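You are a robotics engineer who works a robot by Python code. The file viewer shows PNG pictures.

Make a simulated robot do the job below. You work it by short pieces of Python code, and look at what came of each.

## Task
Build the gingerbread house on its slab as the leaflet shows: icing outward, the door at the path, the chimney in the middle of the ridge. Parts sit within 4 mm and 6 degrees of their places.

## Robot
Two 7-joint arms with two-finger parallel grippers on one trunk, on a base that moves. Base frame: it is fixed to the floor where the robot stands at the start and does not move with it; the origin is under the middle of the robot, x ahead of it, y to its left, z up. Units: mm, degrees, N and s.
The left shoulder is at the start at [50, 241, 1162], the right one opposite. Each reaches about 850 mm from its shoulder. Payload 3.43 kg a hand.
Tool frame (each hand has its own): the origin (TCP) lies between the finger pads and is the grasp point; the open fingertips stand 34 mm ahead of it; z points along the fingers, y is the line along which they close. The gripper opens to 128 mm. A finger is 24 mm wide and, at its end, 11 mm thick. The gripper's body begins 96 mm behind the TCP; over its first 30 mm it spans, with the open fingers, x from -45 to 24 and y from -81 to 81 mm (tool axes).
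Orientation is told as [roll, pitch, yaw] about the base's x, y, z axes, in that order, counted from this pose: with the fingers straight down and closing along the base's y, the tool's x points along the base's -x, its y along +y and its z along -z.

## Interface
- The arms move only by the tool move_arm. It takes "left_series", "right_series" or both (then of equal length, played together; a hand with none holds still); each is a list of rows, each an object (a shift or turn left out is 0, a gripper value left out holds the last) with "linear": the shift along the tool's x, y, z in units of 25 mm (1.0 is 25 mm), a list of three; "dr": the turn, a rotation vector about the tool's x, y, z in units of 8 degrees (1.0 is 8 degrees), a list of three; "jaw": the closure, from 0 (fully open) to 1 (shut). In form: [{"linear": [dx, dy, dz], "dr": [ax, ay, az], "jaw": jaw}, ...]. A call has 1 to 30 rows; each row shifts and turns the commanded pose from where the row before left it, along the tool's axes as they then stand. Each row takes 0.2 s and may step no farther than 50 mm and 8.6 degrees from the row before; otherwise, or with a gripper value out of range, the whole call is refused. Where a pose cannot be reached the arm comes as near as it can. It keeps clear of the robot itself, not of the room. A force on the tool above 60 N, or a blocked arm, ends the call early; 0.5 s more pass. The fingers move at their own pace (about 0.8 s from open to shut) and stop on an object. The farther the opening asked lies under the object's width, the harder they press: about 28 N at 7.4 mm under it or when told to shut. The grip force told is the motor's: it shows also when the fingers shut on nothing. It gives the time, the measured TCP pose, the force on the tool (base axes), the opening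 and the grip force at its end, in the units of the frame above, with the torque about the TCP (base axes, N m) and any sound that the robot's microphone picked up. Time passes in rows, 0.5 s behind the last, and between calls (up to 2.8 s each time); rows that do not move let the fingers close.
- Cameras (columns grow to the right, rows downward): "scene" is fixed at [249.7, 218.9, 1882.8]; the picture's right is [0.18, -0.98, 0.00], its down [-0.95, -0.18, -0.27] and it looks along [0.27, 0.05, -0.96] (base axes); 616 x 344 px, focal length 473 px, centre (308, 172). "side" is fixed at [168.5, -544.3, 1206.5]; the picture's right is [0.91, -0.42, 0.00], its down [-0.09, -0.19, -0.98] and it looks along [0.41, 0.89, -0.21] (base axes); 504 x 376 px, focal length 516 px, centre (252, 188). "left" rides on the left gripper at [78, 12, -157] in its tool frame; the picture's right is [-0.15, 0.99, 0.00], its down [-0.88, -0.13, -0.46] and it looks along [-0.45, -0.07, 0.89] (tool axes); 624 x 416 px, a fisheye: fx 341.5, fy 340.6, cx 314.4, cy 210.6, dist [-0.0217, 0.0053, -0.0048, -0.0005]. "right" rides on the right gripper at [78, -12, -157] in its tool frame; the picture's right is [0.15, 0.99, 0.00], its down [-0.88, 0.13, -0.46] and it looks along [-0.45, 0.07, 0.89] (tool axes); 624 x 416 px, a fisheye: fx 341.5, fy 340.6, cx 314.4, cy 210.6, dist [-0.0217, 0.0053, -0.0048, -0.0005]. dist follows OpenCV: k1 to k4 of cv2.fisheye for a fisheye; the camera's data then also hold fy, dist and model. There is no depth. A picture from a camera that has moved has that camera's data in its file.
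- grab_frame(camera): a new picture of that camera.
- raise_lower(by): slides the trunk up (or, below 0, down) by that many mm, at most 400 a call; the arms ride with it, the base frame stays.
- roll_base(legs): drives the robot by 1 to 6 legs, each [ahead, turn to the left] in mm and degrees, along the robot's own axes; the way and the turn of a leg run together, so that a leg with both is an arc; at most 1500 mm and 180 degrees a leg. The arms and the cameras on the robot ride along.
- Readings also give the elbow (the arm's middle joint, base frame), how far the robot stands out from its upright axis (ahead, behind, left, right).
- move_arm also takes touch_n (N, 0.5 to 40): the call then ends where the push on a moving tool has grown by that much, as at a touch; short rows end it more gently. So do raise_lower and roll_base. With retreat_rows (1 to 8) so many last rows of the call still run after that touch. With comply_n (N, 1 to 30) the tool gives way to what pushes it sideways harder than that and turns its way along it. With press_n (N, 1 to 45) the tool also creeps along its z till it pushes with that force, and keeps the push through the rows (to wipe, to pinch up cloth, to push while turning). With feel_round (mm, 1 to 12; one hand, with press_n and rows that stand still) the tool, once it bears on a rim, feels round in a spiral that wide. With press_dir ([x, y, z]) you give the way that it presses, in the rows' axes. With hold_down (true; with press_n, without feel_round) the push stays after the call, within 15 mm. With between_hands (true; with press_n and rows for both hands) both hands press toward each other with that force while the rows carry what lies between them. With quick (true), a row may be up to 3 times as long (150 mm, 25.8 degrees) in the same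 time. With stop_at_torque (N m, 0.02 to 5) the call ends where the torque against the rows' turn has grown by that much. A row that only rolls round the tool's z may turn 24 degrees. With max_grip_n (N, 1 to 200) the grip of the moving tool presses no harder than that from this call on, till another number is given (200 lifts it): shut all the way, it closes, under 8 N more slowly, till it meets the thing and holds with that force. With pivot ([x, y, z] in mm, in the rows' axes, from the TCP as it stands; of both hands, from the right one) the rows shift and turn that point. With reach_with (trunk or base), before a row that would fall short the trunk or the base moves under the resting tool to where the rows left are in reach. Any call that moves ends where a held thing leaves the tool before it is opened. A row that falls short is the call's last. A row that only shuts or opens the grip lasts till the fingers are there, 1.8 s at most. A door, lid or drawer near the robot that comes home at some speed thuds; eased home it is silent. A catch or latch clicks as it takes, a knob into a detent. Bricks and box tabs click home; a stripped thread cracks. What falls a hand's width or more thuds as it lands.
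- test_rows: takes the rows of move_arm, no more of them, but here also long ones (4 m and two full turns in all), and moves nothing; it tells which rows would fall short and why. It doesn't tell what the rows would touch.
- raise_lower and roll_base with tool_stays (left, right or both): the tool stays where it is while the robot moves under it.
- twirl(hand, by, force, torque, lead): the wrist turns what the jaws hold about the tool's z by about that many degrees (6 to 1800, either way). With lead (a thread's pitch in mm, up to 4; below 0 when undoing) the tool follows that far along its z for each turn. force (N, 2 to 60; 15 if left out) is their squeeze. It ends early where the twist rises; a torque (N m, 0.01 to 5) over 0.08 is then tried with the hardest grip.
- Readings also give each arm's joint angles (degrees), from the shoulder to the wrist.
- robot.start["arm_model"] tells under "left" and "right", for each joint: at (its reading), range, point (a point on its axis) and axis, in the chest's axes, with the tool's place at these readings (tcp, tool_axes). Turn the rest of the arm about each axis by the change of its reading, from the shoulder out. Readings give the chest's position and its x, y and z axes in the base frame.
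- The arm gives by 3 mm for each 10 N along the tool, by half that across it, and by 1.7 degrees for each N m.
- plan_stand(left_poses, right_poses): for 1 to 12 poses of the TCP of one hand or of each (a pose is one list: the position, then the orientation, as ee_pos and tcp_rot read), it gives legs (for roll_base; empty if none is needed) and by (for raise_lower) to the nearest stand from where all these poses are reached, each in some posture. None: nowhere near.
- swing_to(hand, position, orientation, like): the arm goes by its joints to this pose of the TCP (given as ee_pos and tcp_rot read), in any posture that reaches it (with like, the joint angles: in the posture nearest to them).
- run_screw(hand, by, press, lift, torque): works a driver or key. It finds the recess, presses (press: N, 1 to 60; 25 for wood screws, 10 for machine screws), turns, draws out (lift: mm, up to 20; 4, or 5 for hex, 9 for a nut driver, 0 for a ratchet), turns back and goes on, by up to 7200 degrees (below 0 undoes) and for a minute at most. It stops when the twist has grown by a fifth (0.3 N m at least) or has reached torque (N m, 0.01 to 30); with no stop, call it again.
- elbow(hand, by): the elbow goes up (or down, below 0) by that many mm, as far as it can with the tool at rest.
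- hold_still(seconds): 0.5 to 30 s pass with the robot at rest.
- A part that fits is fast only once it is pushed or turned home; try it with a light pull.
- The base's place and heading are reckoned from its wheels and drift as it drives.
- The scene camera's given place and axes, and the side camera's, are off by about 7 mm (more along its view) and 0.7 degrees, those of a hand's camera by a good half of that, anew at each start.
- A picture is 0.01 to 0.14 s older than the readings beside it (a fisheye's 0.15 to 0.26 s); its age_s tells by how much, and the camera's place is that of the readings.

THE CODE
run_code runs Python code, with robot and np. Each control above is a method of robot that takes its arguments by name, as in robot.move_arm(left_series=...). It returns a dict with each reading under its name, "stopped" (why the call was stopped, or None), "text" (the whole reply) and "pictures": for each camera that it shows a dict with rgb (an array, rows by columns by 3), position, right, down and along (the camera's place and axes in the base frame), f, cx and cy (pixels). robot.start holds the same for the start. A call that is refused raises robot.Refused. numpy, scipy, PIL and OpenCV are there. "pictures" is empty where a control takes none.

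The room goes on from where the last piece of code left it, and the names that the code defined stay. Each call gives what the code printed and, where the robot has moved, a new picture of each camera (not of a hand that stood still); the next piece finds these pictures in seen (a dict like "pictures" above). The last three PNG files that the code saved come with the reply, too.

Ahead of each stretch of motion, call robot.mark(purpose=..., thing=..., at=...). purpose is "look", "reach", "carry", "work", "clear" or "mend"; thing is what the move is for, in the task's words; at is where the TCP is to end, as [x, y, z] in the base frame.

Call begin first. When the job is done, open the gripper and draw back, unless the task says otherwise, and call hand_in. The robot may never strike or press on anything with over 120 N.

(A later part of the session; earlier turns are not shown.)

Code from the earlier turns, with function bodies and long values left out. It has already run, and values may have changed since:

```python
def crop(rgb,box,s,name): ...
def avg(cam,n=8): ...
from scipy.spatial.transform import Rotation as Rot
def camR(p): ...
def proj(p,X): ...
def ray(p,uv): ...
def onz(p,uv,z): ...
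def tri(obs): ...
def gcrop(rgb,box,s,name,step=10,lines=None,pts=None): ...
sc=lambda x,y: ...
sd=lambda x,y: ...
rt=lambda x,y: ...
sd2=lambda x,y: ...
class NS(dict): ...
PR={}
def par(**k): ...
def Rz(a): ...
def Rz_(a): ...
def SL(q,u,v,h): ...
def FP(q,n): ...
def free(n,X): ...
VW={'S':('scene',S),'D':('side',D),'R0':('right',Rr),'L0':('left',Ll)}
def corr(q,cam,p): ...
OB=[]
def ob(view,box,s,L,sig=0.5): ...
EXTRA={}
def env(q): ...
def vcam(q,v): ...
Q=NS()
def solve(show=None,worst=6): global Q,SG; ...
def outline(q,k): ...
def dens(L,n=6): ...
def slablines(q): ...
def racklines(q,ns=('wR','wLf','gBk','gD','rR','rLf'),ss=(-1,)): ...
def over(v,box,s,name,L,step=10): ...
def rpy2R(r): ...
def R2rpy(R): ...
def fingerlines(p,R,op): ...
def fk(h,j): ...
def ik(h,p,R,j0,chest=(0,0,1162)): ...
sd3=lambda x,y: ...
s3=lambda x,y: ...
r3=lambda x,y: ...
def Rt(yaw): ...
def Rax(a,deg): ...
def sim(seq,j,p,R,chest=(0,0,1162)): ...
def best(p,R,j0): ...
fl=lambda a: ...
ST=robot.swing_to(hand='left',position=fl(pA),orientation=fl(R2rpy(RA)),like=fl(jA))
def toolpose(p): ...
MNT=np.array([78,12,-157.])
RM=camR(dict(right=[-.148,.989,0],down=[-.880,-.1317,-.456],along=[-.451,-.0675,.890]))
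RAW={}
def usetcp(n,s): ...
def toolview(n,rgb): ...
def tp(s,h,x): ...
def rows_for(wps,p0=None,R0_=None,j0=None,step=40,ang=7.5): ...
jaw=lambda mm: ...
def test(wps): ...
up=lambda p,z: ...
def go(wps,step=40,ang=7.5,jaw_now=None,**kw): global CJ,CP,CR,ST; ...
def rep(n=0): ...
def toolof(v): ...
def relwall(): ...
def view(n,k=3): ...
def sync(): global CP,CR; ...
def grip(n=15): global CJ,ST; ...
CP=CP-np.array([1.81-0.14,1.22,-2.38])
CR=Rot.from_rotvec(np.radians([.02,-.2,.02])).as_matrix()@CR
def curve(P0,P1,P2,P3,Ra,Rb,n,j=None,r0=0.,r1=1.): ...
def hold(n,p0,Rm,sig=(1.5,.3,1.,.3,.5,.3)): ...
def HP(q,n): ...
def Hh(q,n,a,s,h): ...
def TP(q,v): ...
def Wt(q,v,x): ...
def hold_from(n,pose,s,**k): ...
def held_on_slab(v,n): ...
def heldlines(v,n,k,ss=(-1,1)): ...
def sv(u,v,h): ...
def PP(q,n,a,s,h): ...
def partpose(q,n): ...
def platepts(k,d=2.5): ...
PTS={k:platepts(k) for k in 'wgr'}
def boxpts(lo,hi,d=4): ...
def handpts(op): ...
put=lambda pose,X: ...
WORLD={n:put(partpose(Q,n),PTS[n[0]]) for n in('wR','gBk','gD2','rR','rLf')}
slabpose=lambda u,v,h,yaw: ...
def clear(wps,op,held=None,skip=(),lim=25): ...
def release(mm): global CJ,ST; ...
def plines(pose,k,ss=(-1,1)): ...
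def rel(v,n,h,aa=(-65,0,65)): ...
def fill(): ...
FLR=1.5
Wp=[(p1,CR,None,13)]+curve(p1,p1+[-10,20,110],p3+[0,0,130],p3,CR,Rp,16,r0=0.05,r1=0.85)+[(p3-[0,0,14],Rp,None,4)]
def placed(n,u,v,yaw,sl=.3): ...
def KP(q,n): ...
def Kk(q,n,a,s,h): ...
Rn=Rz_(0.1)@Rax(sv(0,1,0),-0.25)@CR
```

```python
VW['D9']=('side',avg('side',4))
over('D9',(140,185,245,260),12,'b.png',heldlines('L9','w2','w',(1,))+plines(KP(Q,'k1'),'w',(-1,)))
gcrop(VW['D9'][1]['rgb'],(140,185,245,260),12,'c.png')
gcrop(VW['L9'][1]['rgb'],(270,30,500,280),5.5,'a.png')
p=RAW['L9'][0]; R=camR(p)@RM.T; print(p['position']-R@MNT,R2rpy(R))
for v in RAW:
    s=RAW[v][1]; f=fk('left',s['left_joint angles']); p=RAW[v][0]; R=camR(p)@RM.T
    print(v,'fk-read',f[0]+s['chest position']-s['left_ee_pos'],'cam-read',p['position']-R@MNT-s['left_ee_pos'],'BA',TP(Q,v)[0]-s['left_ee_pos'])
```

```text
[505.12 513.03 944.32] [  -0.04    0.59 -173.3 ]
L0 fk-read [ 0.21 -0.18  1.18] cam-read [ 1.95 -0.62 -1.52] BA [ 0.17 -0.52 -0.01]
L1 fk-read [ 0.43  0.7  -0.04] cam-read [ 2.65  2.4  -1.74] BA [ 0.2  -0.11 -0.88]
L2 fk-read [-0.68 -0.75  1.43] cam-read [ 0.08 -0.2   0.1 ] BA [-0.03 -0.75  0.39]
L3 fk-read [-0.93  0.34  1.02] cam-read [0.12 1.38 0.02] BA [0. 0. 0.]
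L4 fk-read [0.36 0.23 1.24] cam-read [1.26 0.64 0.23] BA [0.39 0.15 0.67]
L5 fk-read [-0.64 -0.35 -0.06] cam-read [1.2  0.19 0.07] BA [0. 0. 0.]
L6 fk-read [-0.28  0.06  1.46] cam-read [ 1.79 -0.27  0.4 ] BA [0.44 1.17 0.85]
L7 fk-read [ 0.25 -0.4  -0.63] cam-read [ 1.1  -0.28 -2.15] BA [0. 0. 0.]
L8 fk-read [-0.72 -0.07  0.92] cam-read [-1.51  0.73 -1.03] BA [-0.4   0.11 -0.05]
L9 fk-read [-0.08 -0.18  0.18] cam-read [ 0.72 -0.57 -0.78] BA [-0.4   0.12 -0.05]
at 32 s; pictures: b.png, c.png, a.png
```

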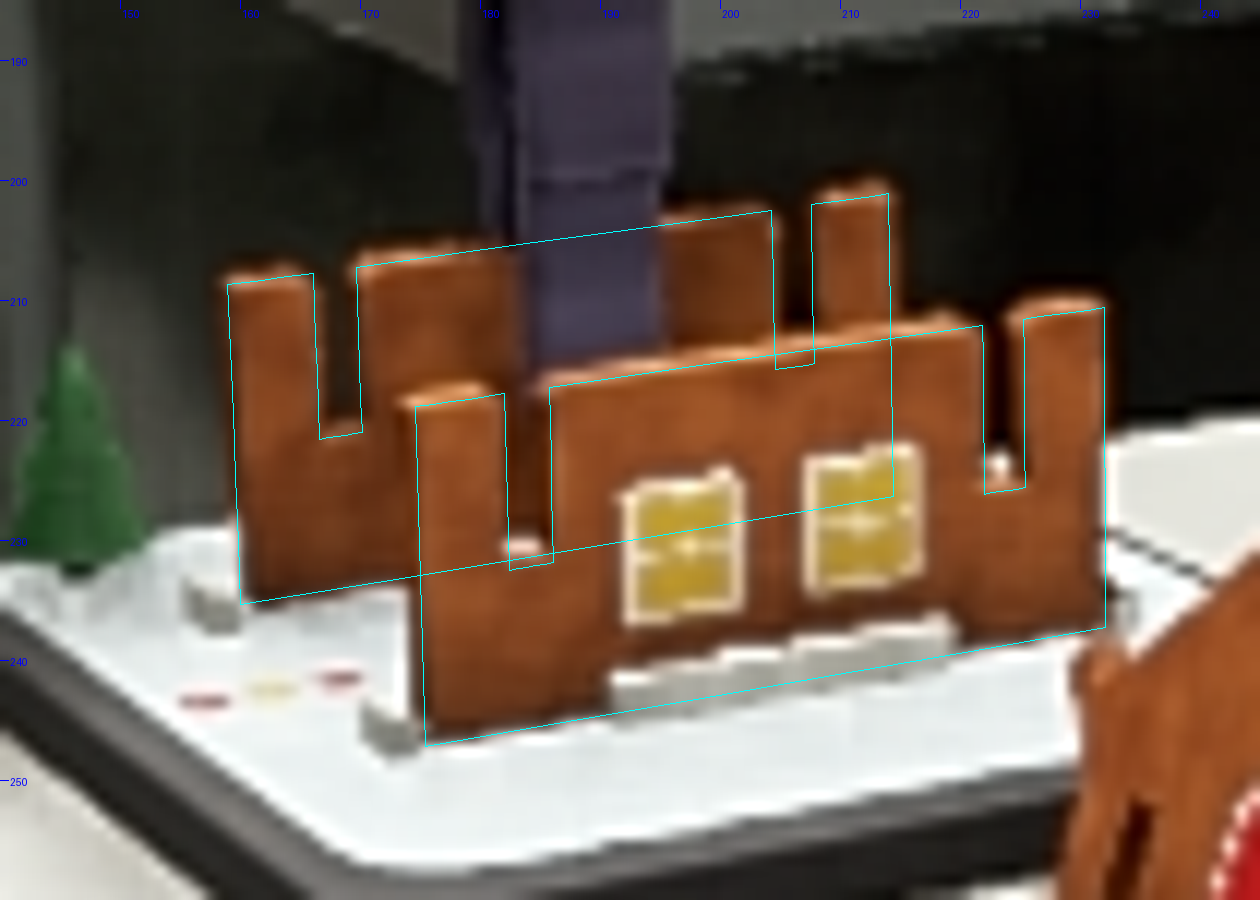

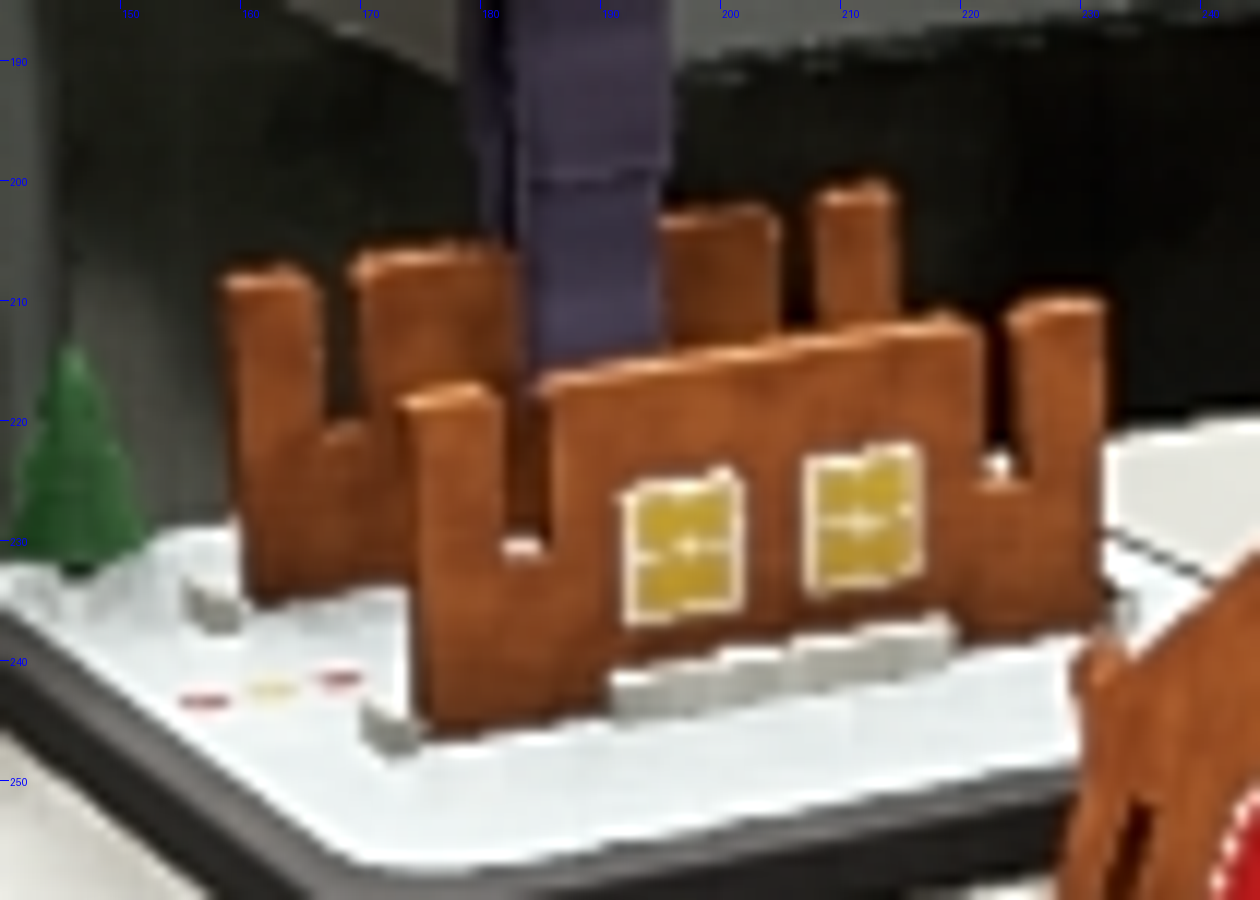

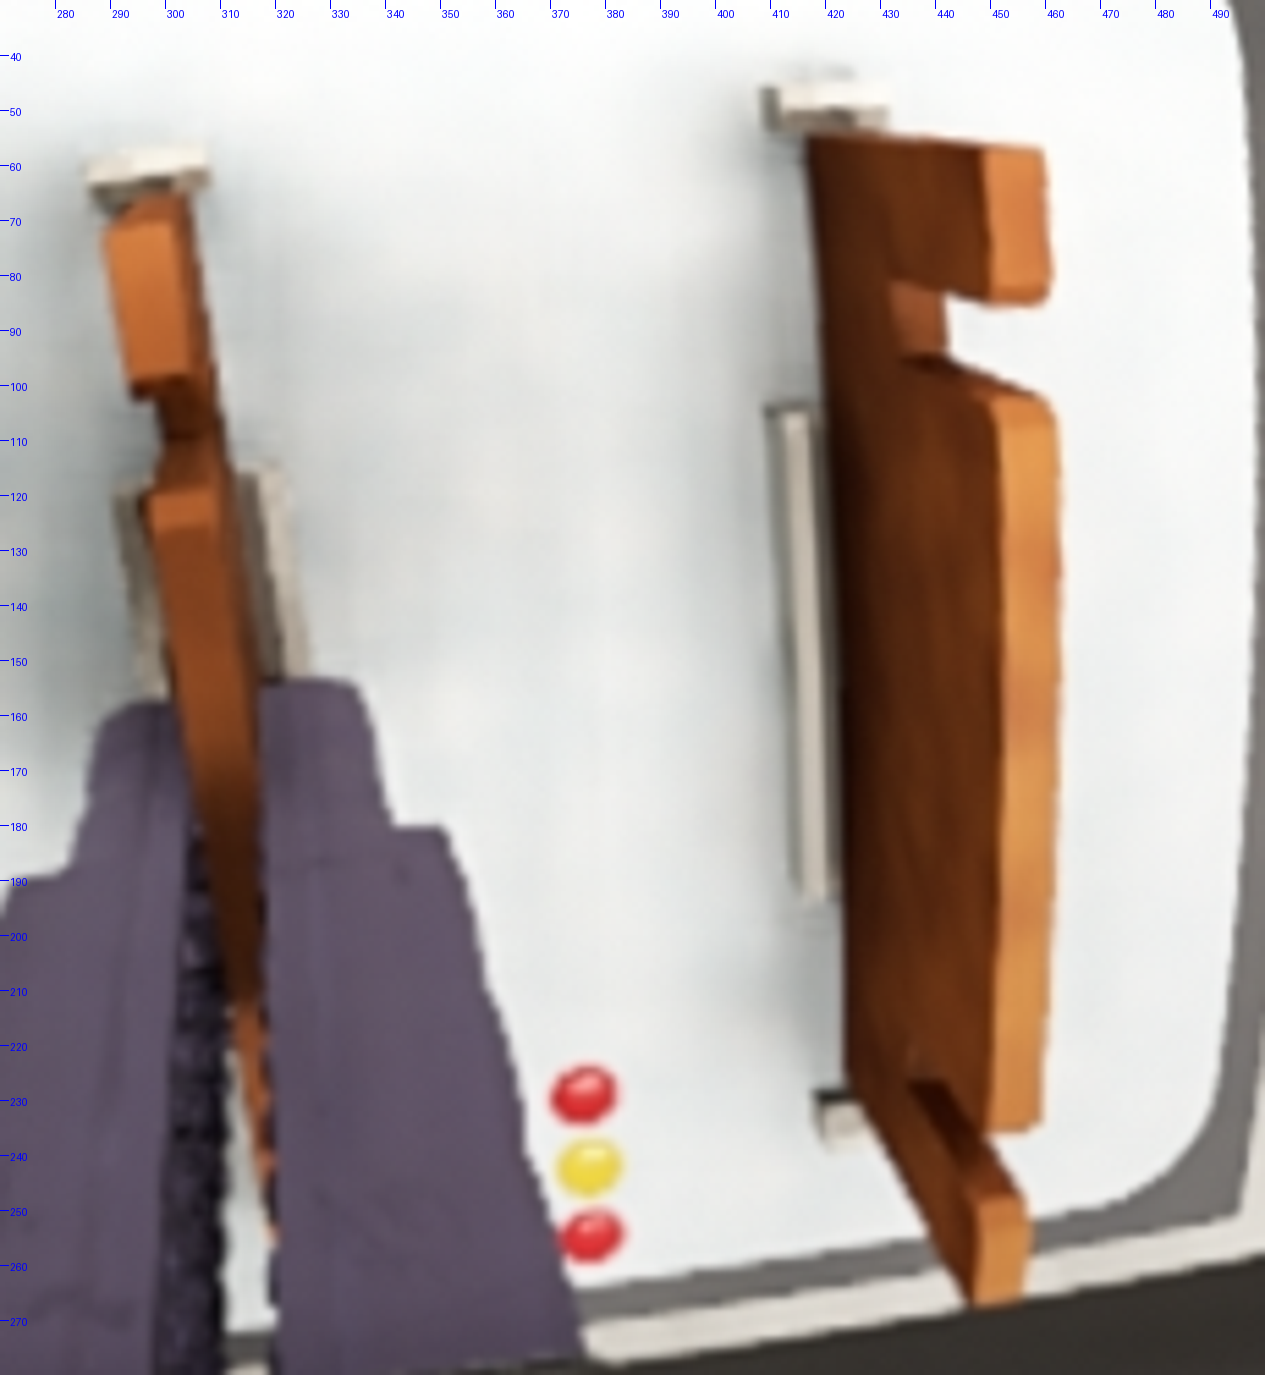

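```python
h=robot.hold_still(seconds=1.0); print(h['text'][:420])
ob('L9',(270,30),5.5,[("K('k1',-wL,1,wH)",983,145),("K('k1',-wL,-1,wH)",1044,148),("K('k1',-wL,1,0)",805,135),("K('k1',-ws-wsw,1,wsh)",891,281),("K('k1',-ws+wsw,1,wsh)",896,353),("K('k1',ws+wch,1,wH)",976,1203),("K('k1',ws+wch,-1,wH)",1028,1199),
("B(d2,0,.5)",584,1095),("B(d1,0,.5)",589,1167),("B(d0,0,.5)",593,1237),("B(-sh,-sv,-ice)",1241,1214)])
ob('L9',(270,30),5.5,[("B(st,ry,sth)",148,172),("B(st,-ry,sth)",834,102),("B(rl,ry-rg,rh)",262,470)],.7)
solve(['w2','L9','k1','flr','ry','st'],4)
print(held_on_slab('L9','w2'))
```

```text
time: 32.7
left_ee_pos: [504.8, 513.7, 945.5]
left_tcp_rot: [0.0, 0.1, -173.4]
left_wrist_force: [-1.5, -0.8, 2.0]
left_mean force: [-1.85, -0.42, 1.4]
left_wrist_torque: [0.01, -0.09, -0.03]
left_opening: 5.0
left_gripper_force: 14.0
left_joint angles: [111.6, 61.5, -121.1, 67.3, -76.0, 82.9, 8.7]
left_elbow: [205.3, 505.8, 1211.4]
right_ee_pos: [302.3, 35.5, 1194.6]
right_tcp_rot: [0.0, -0.1, 0.0]
right_wrist_force
rms {'S': 0.25, 'D': 0.33, 'R0': 0.37, 'L0': 0.3, 'L1': 0.33, 'T': 0.46, 'L2': 0.25, 'L4': 0.4, 'L6': 0.42, 'L8': 0.54, 'L9': 0.68}
   L9 K('k1',ws+wch,1,wH) [0.4  2.44]
   L8 B(rl,-ry+rg,rh) [ 1.03 -1.55]
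   L8 B(-rl,-ry+rg,rh) [ 0.65 -1.72]
   D W('L4',[0,fty,fz]) [ 0.44 -1.75]
ry=39.92±0.16; st=69.13±0.24; sth=7.53±0.70; w2_h0=-0.92±0.27; w2_h1=-0.05±0.21; w2_h2=-0.80±0.73; w2_h3=0.08±0.23; w2_h4=-0.18±0.26; w2_h5=0.08±0.22; flr=0.55±0.58; k1_u=0.84±0.24; k1_v=-41.14±0.29; k1_a=89.73±0.13; k1_l=0.03±0.22; k1_z=-0.00±0.10; k1_p=0.01±0.05; L9_e0=0.18±0.47; L9_e1=0.14±0.48; L9_e2=0.10±0.50; L9_e3=0.01±0.09; L9_e4=-0.09±0.09; L9_e5=-0.03±0.08
(array([ 0.84, 39.13,  5.23]), array([  0.42,   0.08, -90.11]))
at 33 s; pictures: scene, side
```

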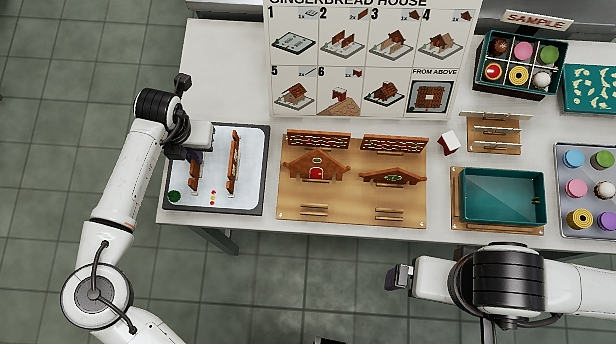

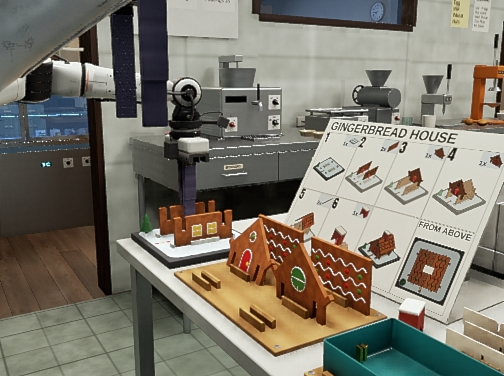

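```python
CP[2]=944.5
go([(CP+sv(-1.1,0.2,-0.3),CR,None,.6),(CP+sv(-1.1,0.2,-4.0),CR,None,.8)],touch_n=7)
view('L10'); Q.update({f'L10_e{i}':Q[f'L9_e{i}'] for i in range(6)})
print(held_on_slab('L10','w2'))
VW['D10']=('side',avg('side',4))
over('D10',(140,185,245,260),12,'b.png',plines(slabpose(0,39.5,Q.flr,-90),'w',(1,))+plines(KP(Q,'k1'),'w',(-1,)))
gcrop(VW['L10'][1]['rgb'],(270,30,500,280),5.5,'a.png')
```

```text
7 rows; stopped: None | t 34.5 pos [504.7, 514.2, 940.4] rot [0.0, 0.0, -173.4] 
 err [ 1.05  0.16 -0.1 ] [-0.03  0.25 -0.19] F [0.9, -0.2, 1.0] T [-0.01, 0.1, 0.02] open 5.0 13.3 
 j [111.1, 61.6, -121.1, 67.2, -76.0, 82.6, 8.6] chest [-0.3, -0.1, 1162.4] [-0.8, 2.1, 0.1]
["left joints allow a turn about the tool's z of: [180.0, -160.0]"]
(array([ 0.53, 39.7 ,  0.54]), array([ -0.18,   0.08, -90.21]))
at 34 s; pictures: scene, left, side, b.png, a.png
```

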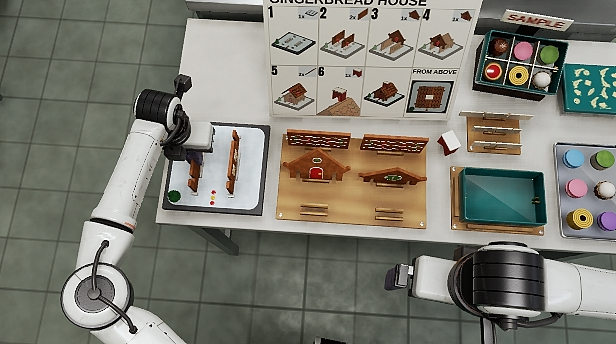

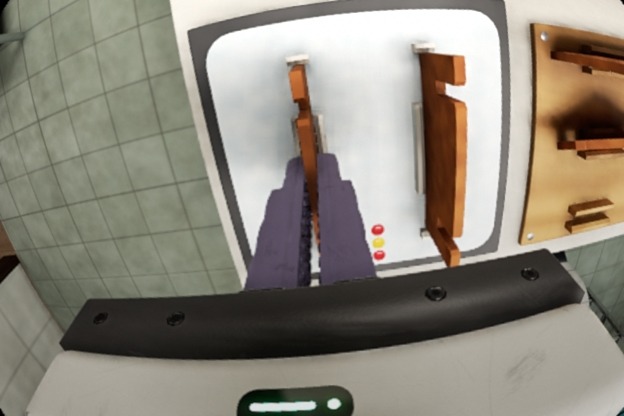

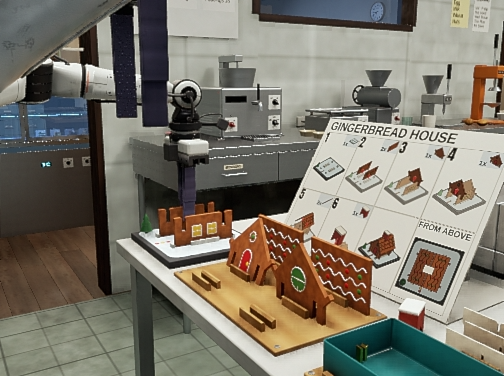

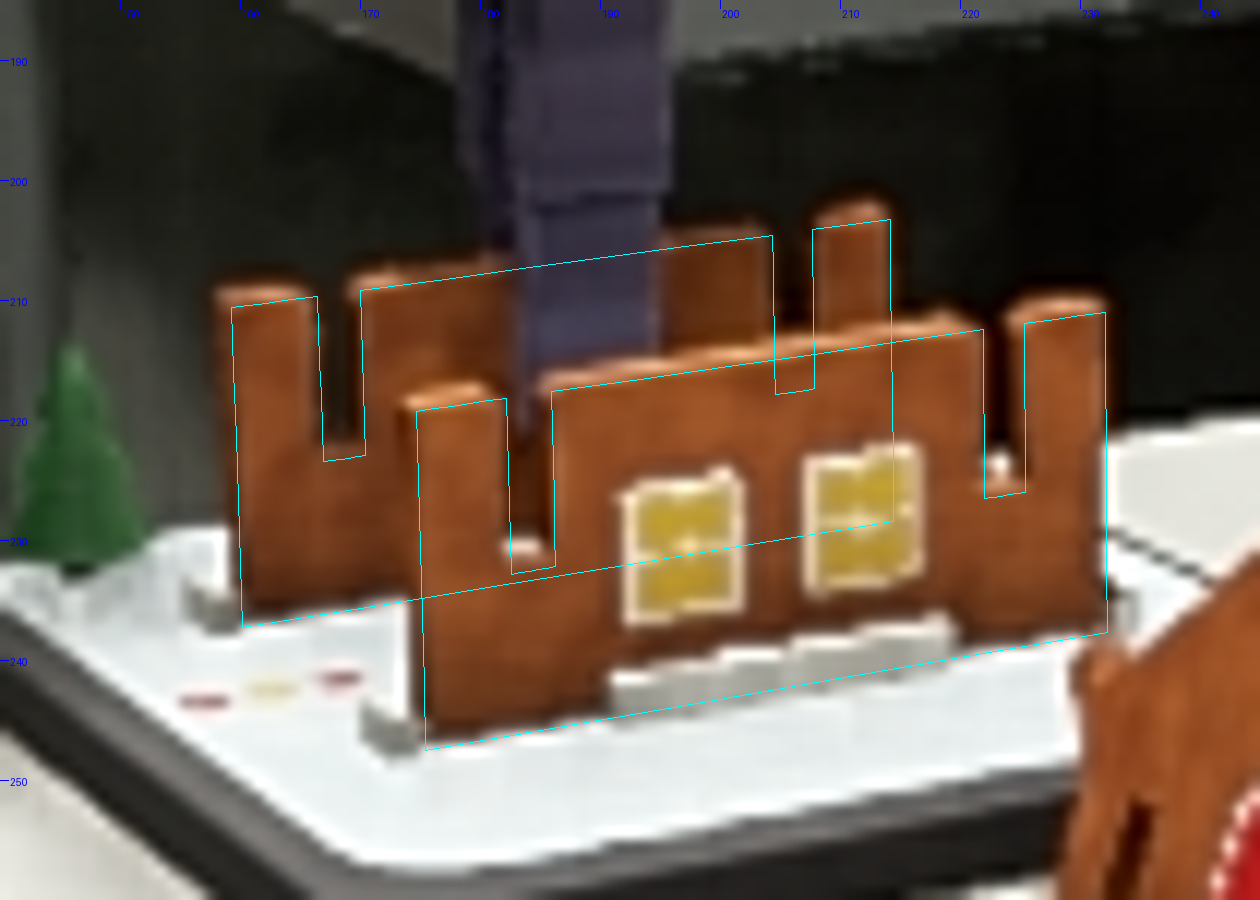

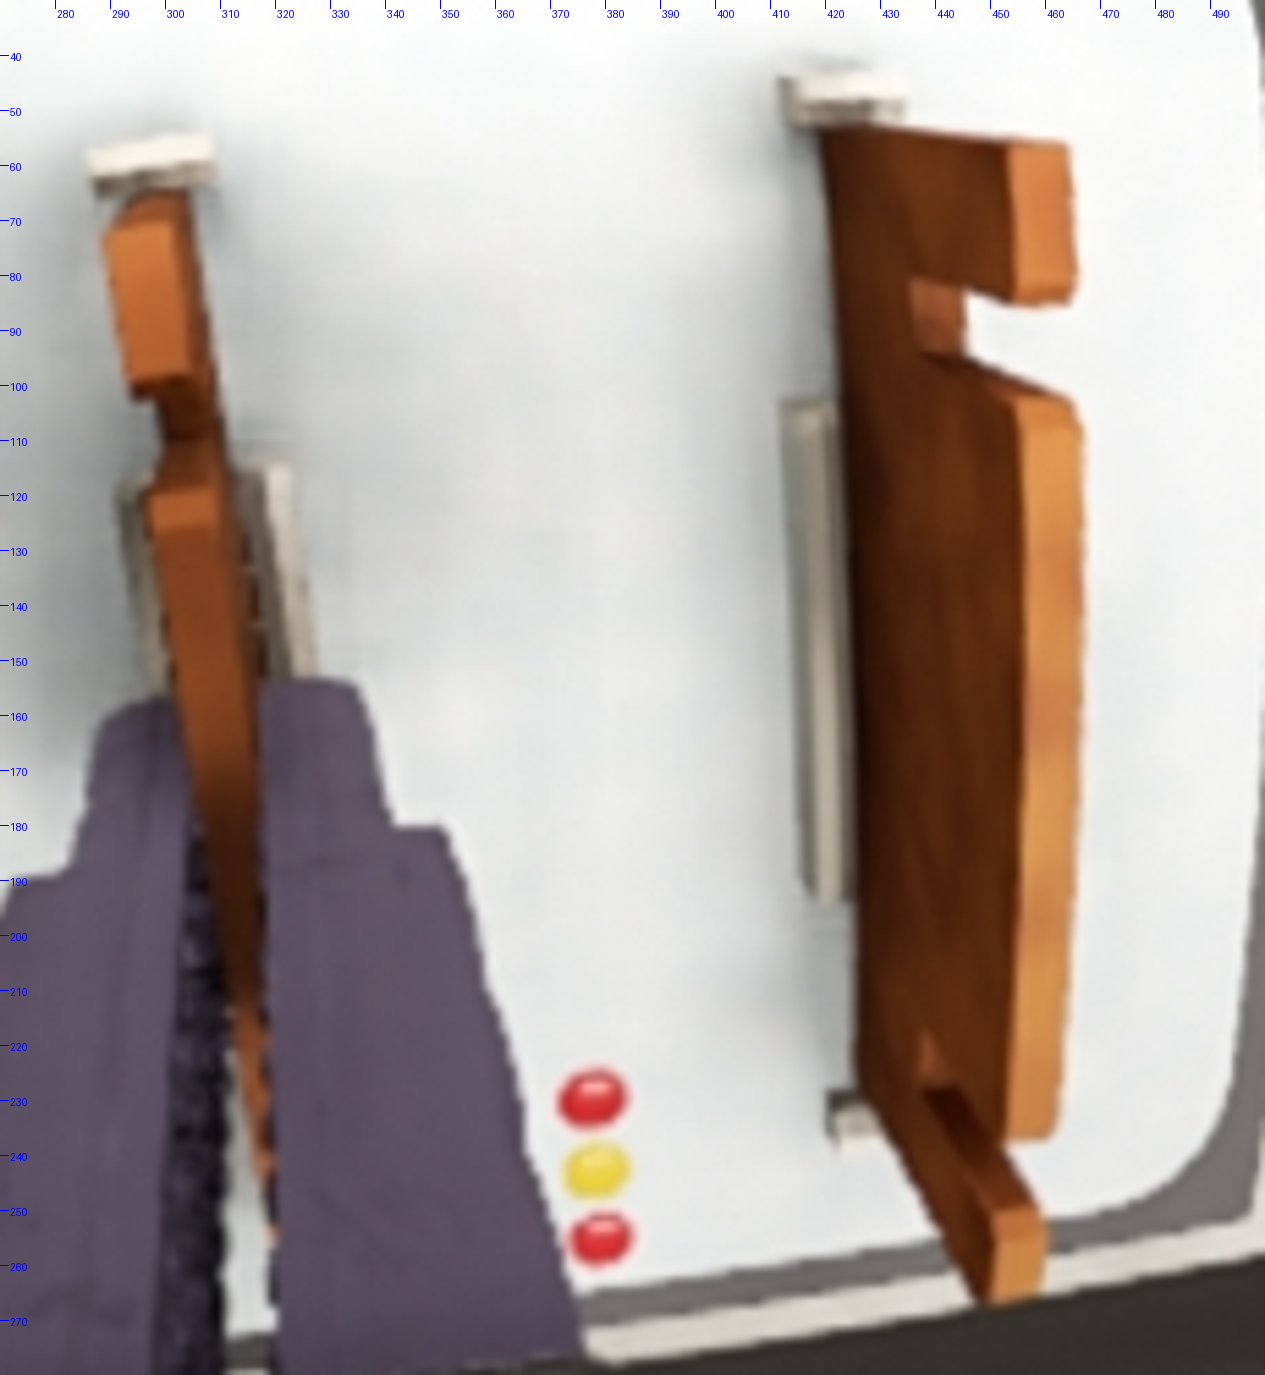

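```python
OB[:]=[o for o in OB if not(o[0]=='L9' and 'ws+wch' in o[1])]
ob('L10',(270,30),5.5,[("K('k1',-wL,1,wH)",1006,141),("K('k1',-wL,-1,wH)",1068,142),("K('k1',-wL,1,0)",817,124),("K('k1',-ws-wsw,1,wsh)",908,277),("K('k1',-ws+wsw,1,wsh)",914,352),
("B(d2,0,.5)",593,1098),("B(d1,0,.5)",597,1170),("B(d0,0,.5)",601,1239),("B(-sh,-sv,-ice)",1254,1214)])
ob('L10',(270,30),5.5,[("B(st,ry,sth)",152,160),("B(st,-ry,sth)",849,94),("B(rl,ry-rg,rh)",270,466)],.7)
solve(['w2','L10','k1','flr','ry','st'],4)
hp,he=held_on_slab('L10','w2'); print(hp,he)
placed('k2',hp[0],hp[1],he[2]); PR['k2_u']=(hp[0],.4); PR['k2_v']=(hp[1],.4); PR['k2_a']=(he[2],.3); fill()
WORLD['wall2']=put(KP(Q,'k2'),PTS['w'])
p1=CP+[0,0,42]; p3=PP(Q,'gBk',0,0,160); Rg=Rt(Q.ra+Q.gBk_a+270)
Wp=[(p1,CR,None,15)]+curve(p1,p1+[0,-10,70],p3+[-10,80,45],p3,CR,Rg,14,jaw(28))+[(p3-[0,0,15],Rg,None,5)]
clear(Wp,28,lim=60)
print(robot.test_rows(left_series=rows_for(Wp,ang=8.5))['text'])
```

```text
rms {'S': 0.25, 'D': 0.32, 'R0': 0.37, 'L0': 0.3, 'L1': 0.32, 'T': 0.45, 'L2': 0.26, 'L4': 0.41, 'L6': 0.42, 'L8': 0.49, 'L9': 0.25, 'L10': 0.22}
   L8 B(rl,-ry+rg,rh) [ 0.96 -1.65]
   L8 B(-rl,-ry+rg,rh) [ 0.58 -1.81]
   D W('L4',[0,fty,fz]) [ 0.46 -1.68]
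   L6 P('wR',wL,1,wH) [-1.73  0.01]
ry=39.86±0.15; st=69.10±0.23; sth=7.62±0.67; w2_h0=-1.10±0.26; w2_h1=-0.03±0.21; w2_h2=-0.93±0.74; w2_h3=0.09±0.23; w2_h4=-0.08±0.26; w2_h5=0.09±0.22; flr=1.47±0.55; k1_u=0.65±0.22; k1_v=-40.89±0.27; k1_a=89.93±0.15; k1_l=0.08±0.20; k1_z=0.00±0.10; k1_p=0.02±0.05; L10_e0=-0.29±0.43; L10_e1=-0.03±0.45; L10_e2=0.06±0.47; L10_e3=0.02±0.09; L10_e4=-0.00±0.08; L10_e5=-0.05±0.08
[-0.47 39.63  0.82] [ -0.18   0.11 -90.24]
rows 20 clearances {'wall1': (47.4, np.float64(3.2)), 'slab': (35.5, np.float64(0.1)), 'tree': (56.9, np.float64(0.1)), 'wall2': (10.4, np.float64(0.1)), 'gD2': (48.6, np.float64(9.6)), 'gBk': (11.9, np.float64(16.0)), 'rR': (53.6, np.float64(16.0))}
every row is in reach
at 34 s; pictures: scene, side
```

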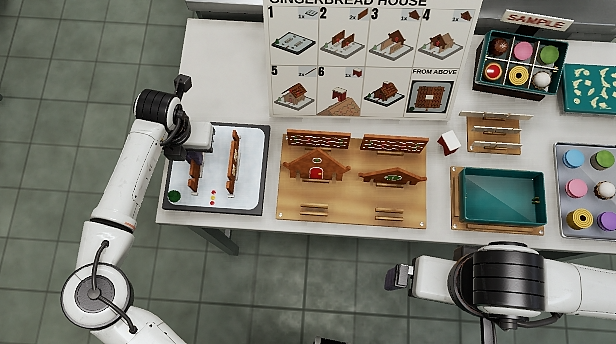

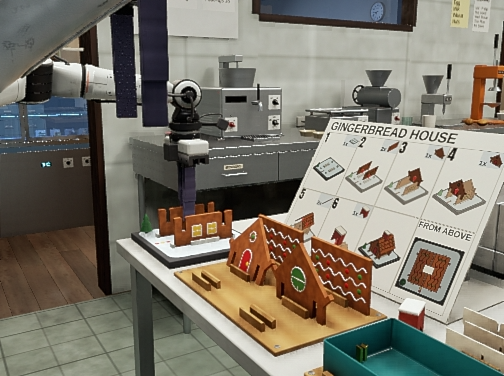

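```python
robot.mark(purpose='clear',thing='second side wall',at=fl(p1))
release(28)
pg=PP(Q,'gBk',0,0,88)
robot.mark(purpose='reach',thing='back gable',at=fl(pg))
Wp=Wp[:-1]+[(pg+[0,0,48],Rg,None,8),(pg+[0,0,8],Rg,None,14),(pg,Rg,None,3)]
go(Wp,ang=8.5)
view('L11'); fill(); rel('L11','gBk',44)
over('L11',(200,0,520,290),4.2,'a.png',racklines(Q,('gBk','rR'),(-1,1)),50)
VW['S11']=('scene',avg('scene',3))
over('S11',(158,115,278,222),9,'c.png',plines(KP(Q,'k1'),'w',(-1,))+plines(KP(Q,'k2'),'w',(1,)))
```

```text
1 rows; stopped: None | t 35.2 pos [504.6, 514.2, 940.4] rot [0.0, 0.0, -173.4] 
 err [ 0.95  0.16 -0.1 ] [-0.03  0.25 -0.19] F [-0.1, 0.1, -0.6] T [-0.02, 0.01, 0.0] open 27.8 0.0 
 j [111.1, 61.6, -121.1, 67.3, -76.0, 82.6, 8.6] chest [-0.3, -0.0, 1162.4] [-0.8, 2.1, 0.1]
["left joints allow a turn about the tool's z of: [180.0, -160.0]"]
27 rows; stopped: None | t 41.1 pos [542.8, 88.7, 955.9] rot [0.2, 0.1, -83.1] 
 err [-0.32 -1.13  0.6 ] [ 0.12 -0.19 -0.02] F [0.1, 0.4, -0.4] T [-0.02, -0.05, -0.01] open 27.8 0.1 
 j [111.0, 13.7, -119.8, 72.2, -62.3, 74.5, 146.1] chest [1.0, 0.3, 1162.2] [-0.8, 2.1, 0.1]
["left joints allow a turn about the tool's z of: [320.0, -40.0]"]
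part in tool [array([-63.99,   0.42,  44.49]), array([ 1.01,  0.4 , 44.61]), array([66.01,  0.38, 44.72])]
at 41 s; pictures: scene, left, side, a.png, c.png
```

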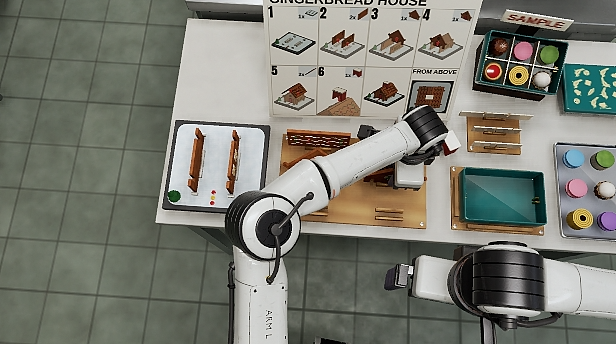

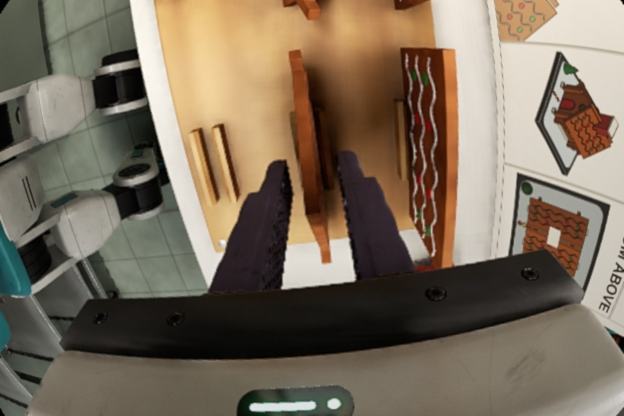

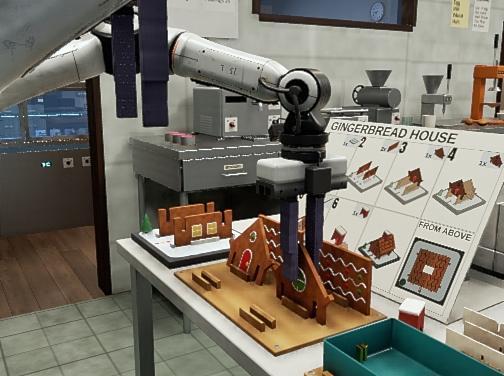

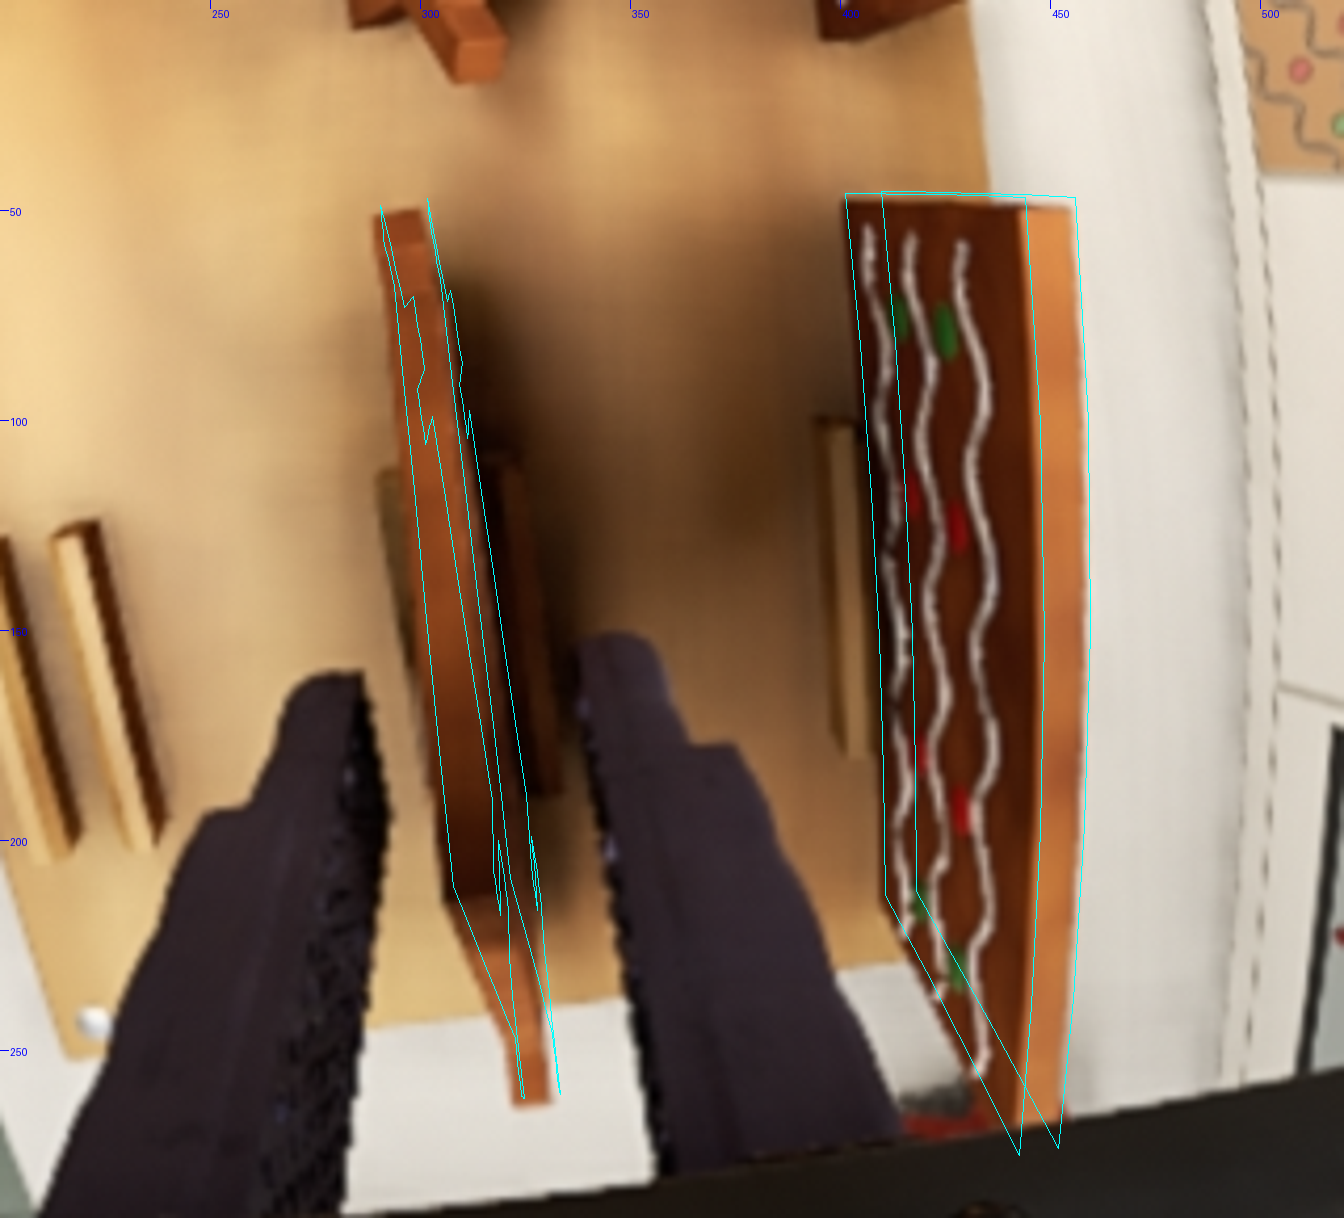

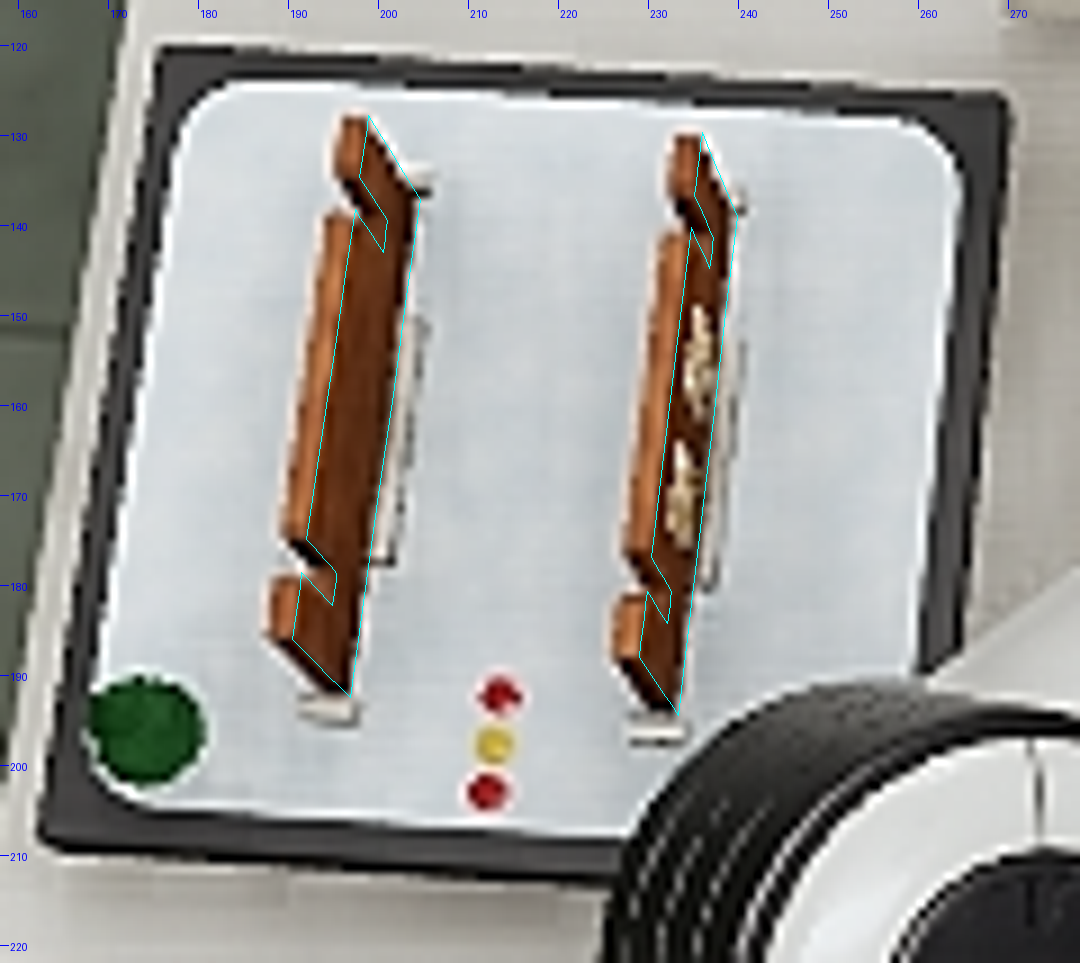

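```python
grip(15); view('L12'); hold_from('g1',partpose(Q,'gBk'),ST); fill()
p1=CP+[0,0,26]; p3=SL(Q,Q.ws,-0.6,172); Rp=Rt(Q.sa+90+0.6)
Wp=[(p1,CR,None,13)]+curve(p1,p1+[-25,-10,190],p3+[-10,-60,90],p3,CR,float(Q.sa+90.6-(Q.ra+Q.gBk_a+270)),23)+[(p3-[0,0,11],Rp,None,3)]
clear(Wp,5,('g1','g'),skip=('gBk',),lim=60)
print(robot.test_rows(left_series=rows_for(Wp,ang=8.5))['text'])
```

```text
1 rows; stopped: None | t 43.1 pos [542.8, 88.8, 955.9] rot [0.2, 0.1, -83.1] 
 err [-0.32 -1.03  0.6 ] [ 0.12 -0.19 -0.02] F [0.1, 0.0, 0.2] T [0.01, -0.02, 0.02] open 5.8 13.6 
 j [111.0, 13.8, -119.9, 72.2, -62.3, 74.5, 146.1] chest [1.0, 0.3, 1162.2] [-0.8, 2.1, 0.1]
["left joints allow a turn about the tool's z of: [320.0, -40.0]"]
held [ 0.83  0.   88.61] [ 0.  1.  0.  1. -0.  0.  0.  0. -1.]
rows 29 clearances {'gD2': (18.7, np.float64(0.2)), 'rR': (49.3, np.float64(4.8)), 'railgBk': (1.7, np.float64(0.2)), 'rLf': (53.3, np.float64(5.8)), 'wall1': (12.6, np.float64(25.0)), 'wall2': (12.9, np.float64(25.0))}
every row is in reach
at 43 s; pictures: scene, left, side
```

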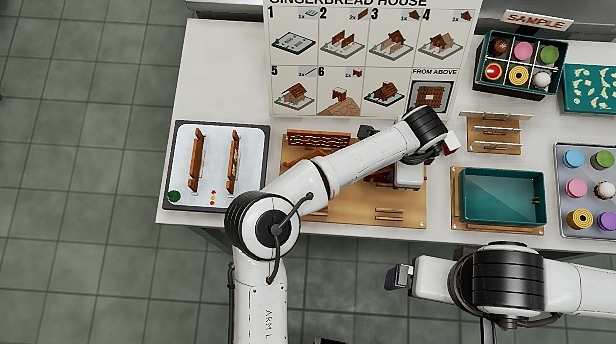

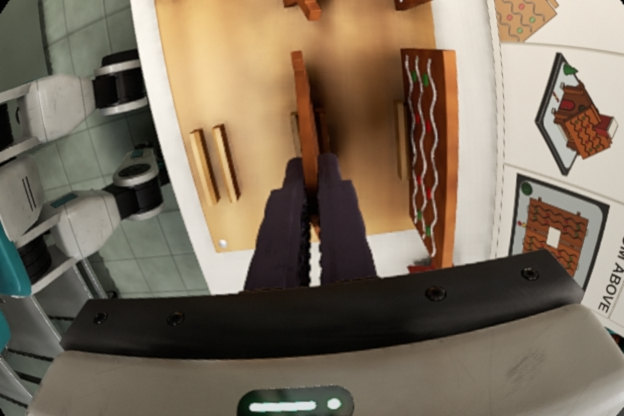

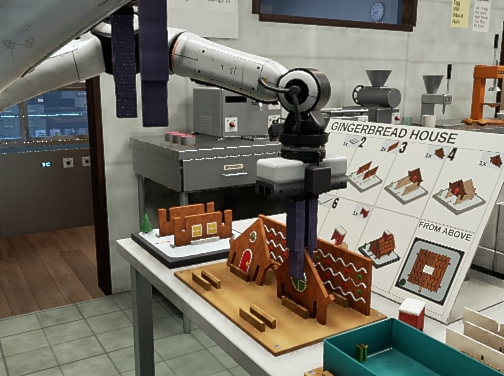

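```python
robot.mark(purpose='carry',thing='back gable',at=fl(SL(Q,Q.ws,0,90)))
go(Wp,ang=8.5); del WORLD['gBk']
view('L13'); fill(); print(held_on_slab('L13','g1'))
WL=lambda:plines(KP(Q,'k1'),'w')+plines(KP(Q,'k2'),'w')
over('L13',(230,20,490,280),5,'a.png',heldlines('L13','g1','g')+WL(),50)
gcrop(VW['L13'][1]['rgb'],(230,20,490,280),5,'b.png')
VW['D13']=('side',avg('side',4)); VW['S13']=('scene',avg('scene',4))
over('D13',(145,130,260,255),9,'c.png',heldlines('L13','g1','g',(1,)))
```

```text
29 rows; stopped: None | t 49.2 pos [552.0, 480.6, 1037.1] rot [0.0, -0.1, 97.3] 
 err [-0.16  1.07  0.4 ] [ 0.1   0.01 -0.  ] F [0.2, -0.3, -0.4] T [-0.02, 0.01, -0.01] open 5.8 13.5 
 j [109.5, 49.5, -105.2, 51.3, -80.2, 97.7, -81.9] chest [-0.6, 0.8, 1162.0] [-0.8, 2.1, 0.1]
["left joints allow a turn about the tool's z of: [90.0, -250.0]"]
(array([44.88, -0.19, 72.8 ]), array([  -0.2,    0. , -179.4]))
at 49 s; pictures: scene, left, side, a.png, b.png, c.png
```

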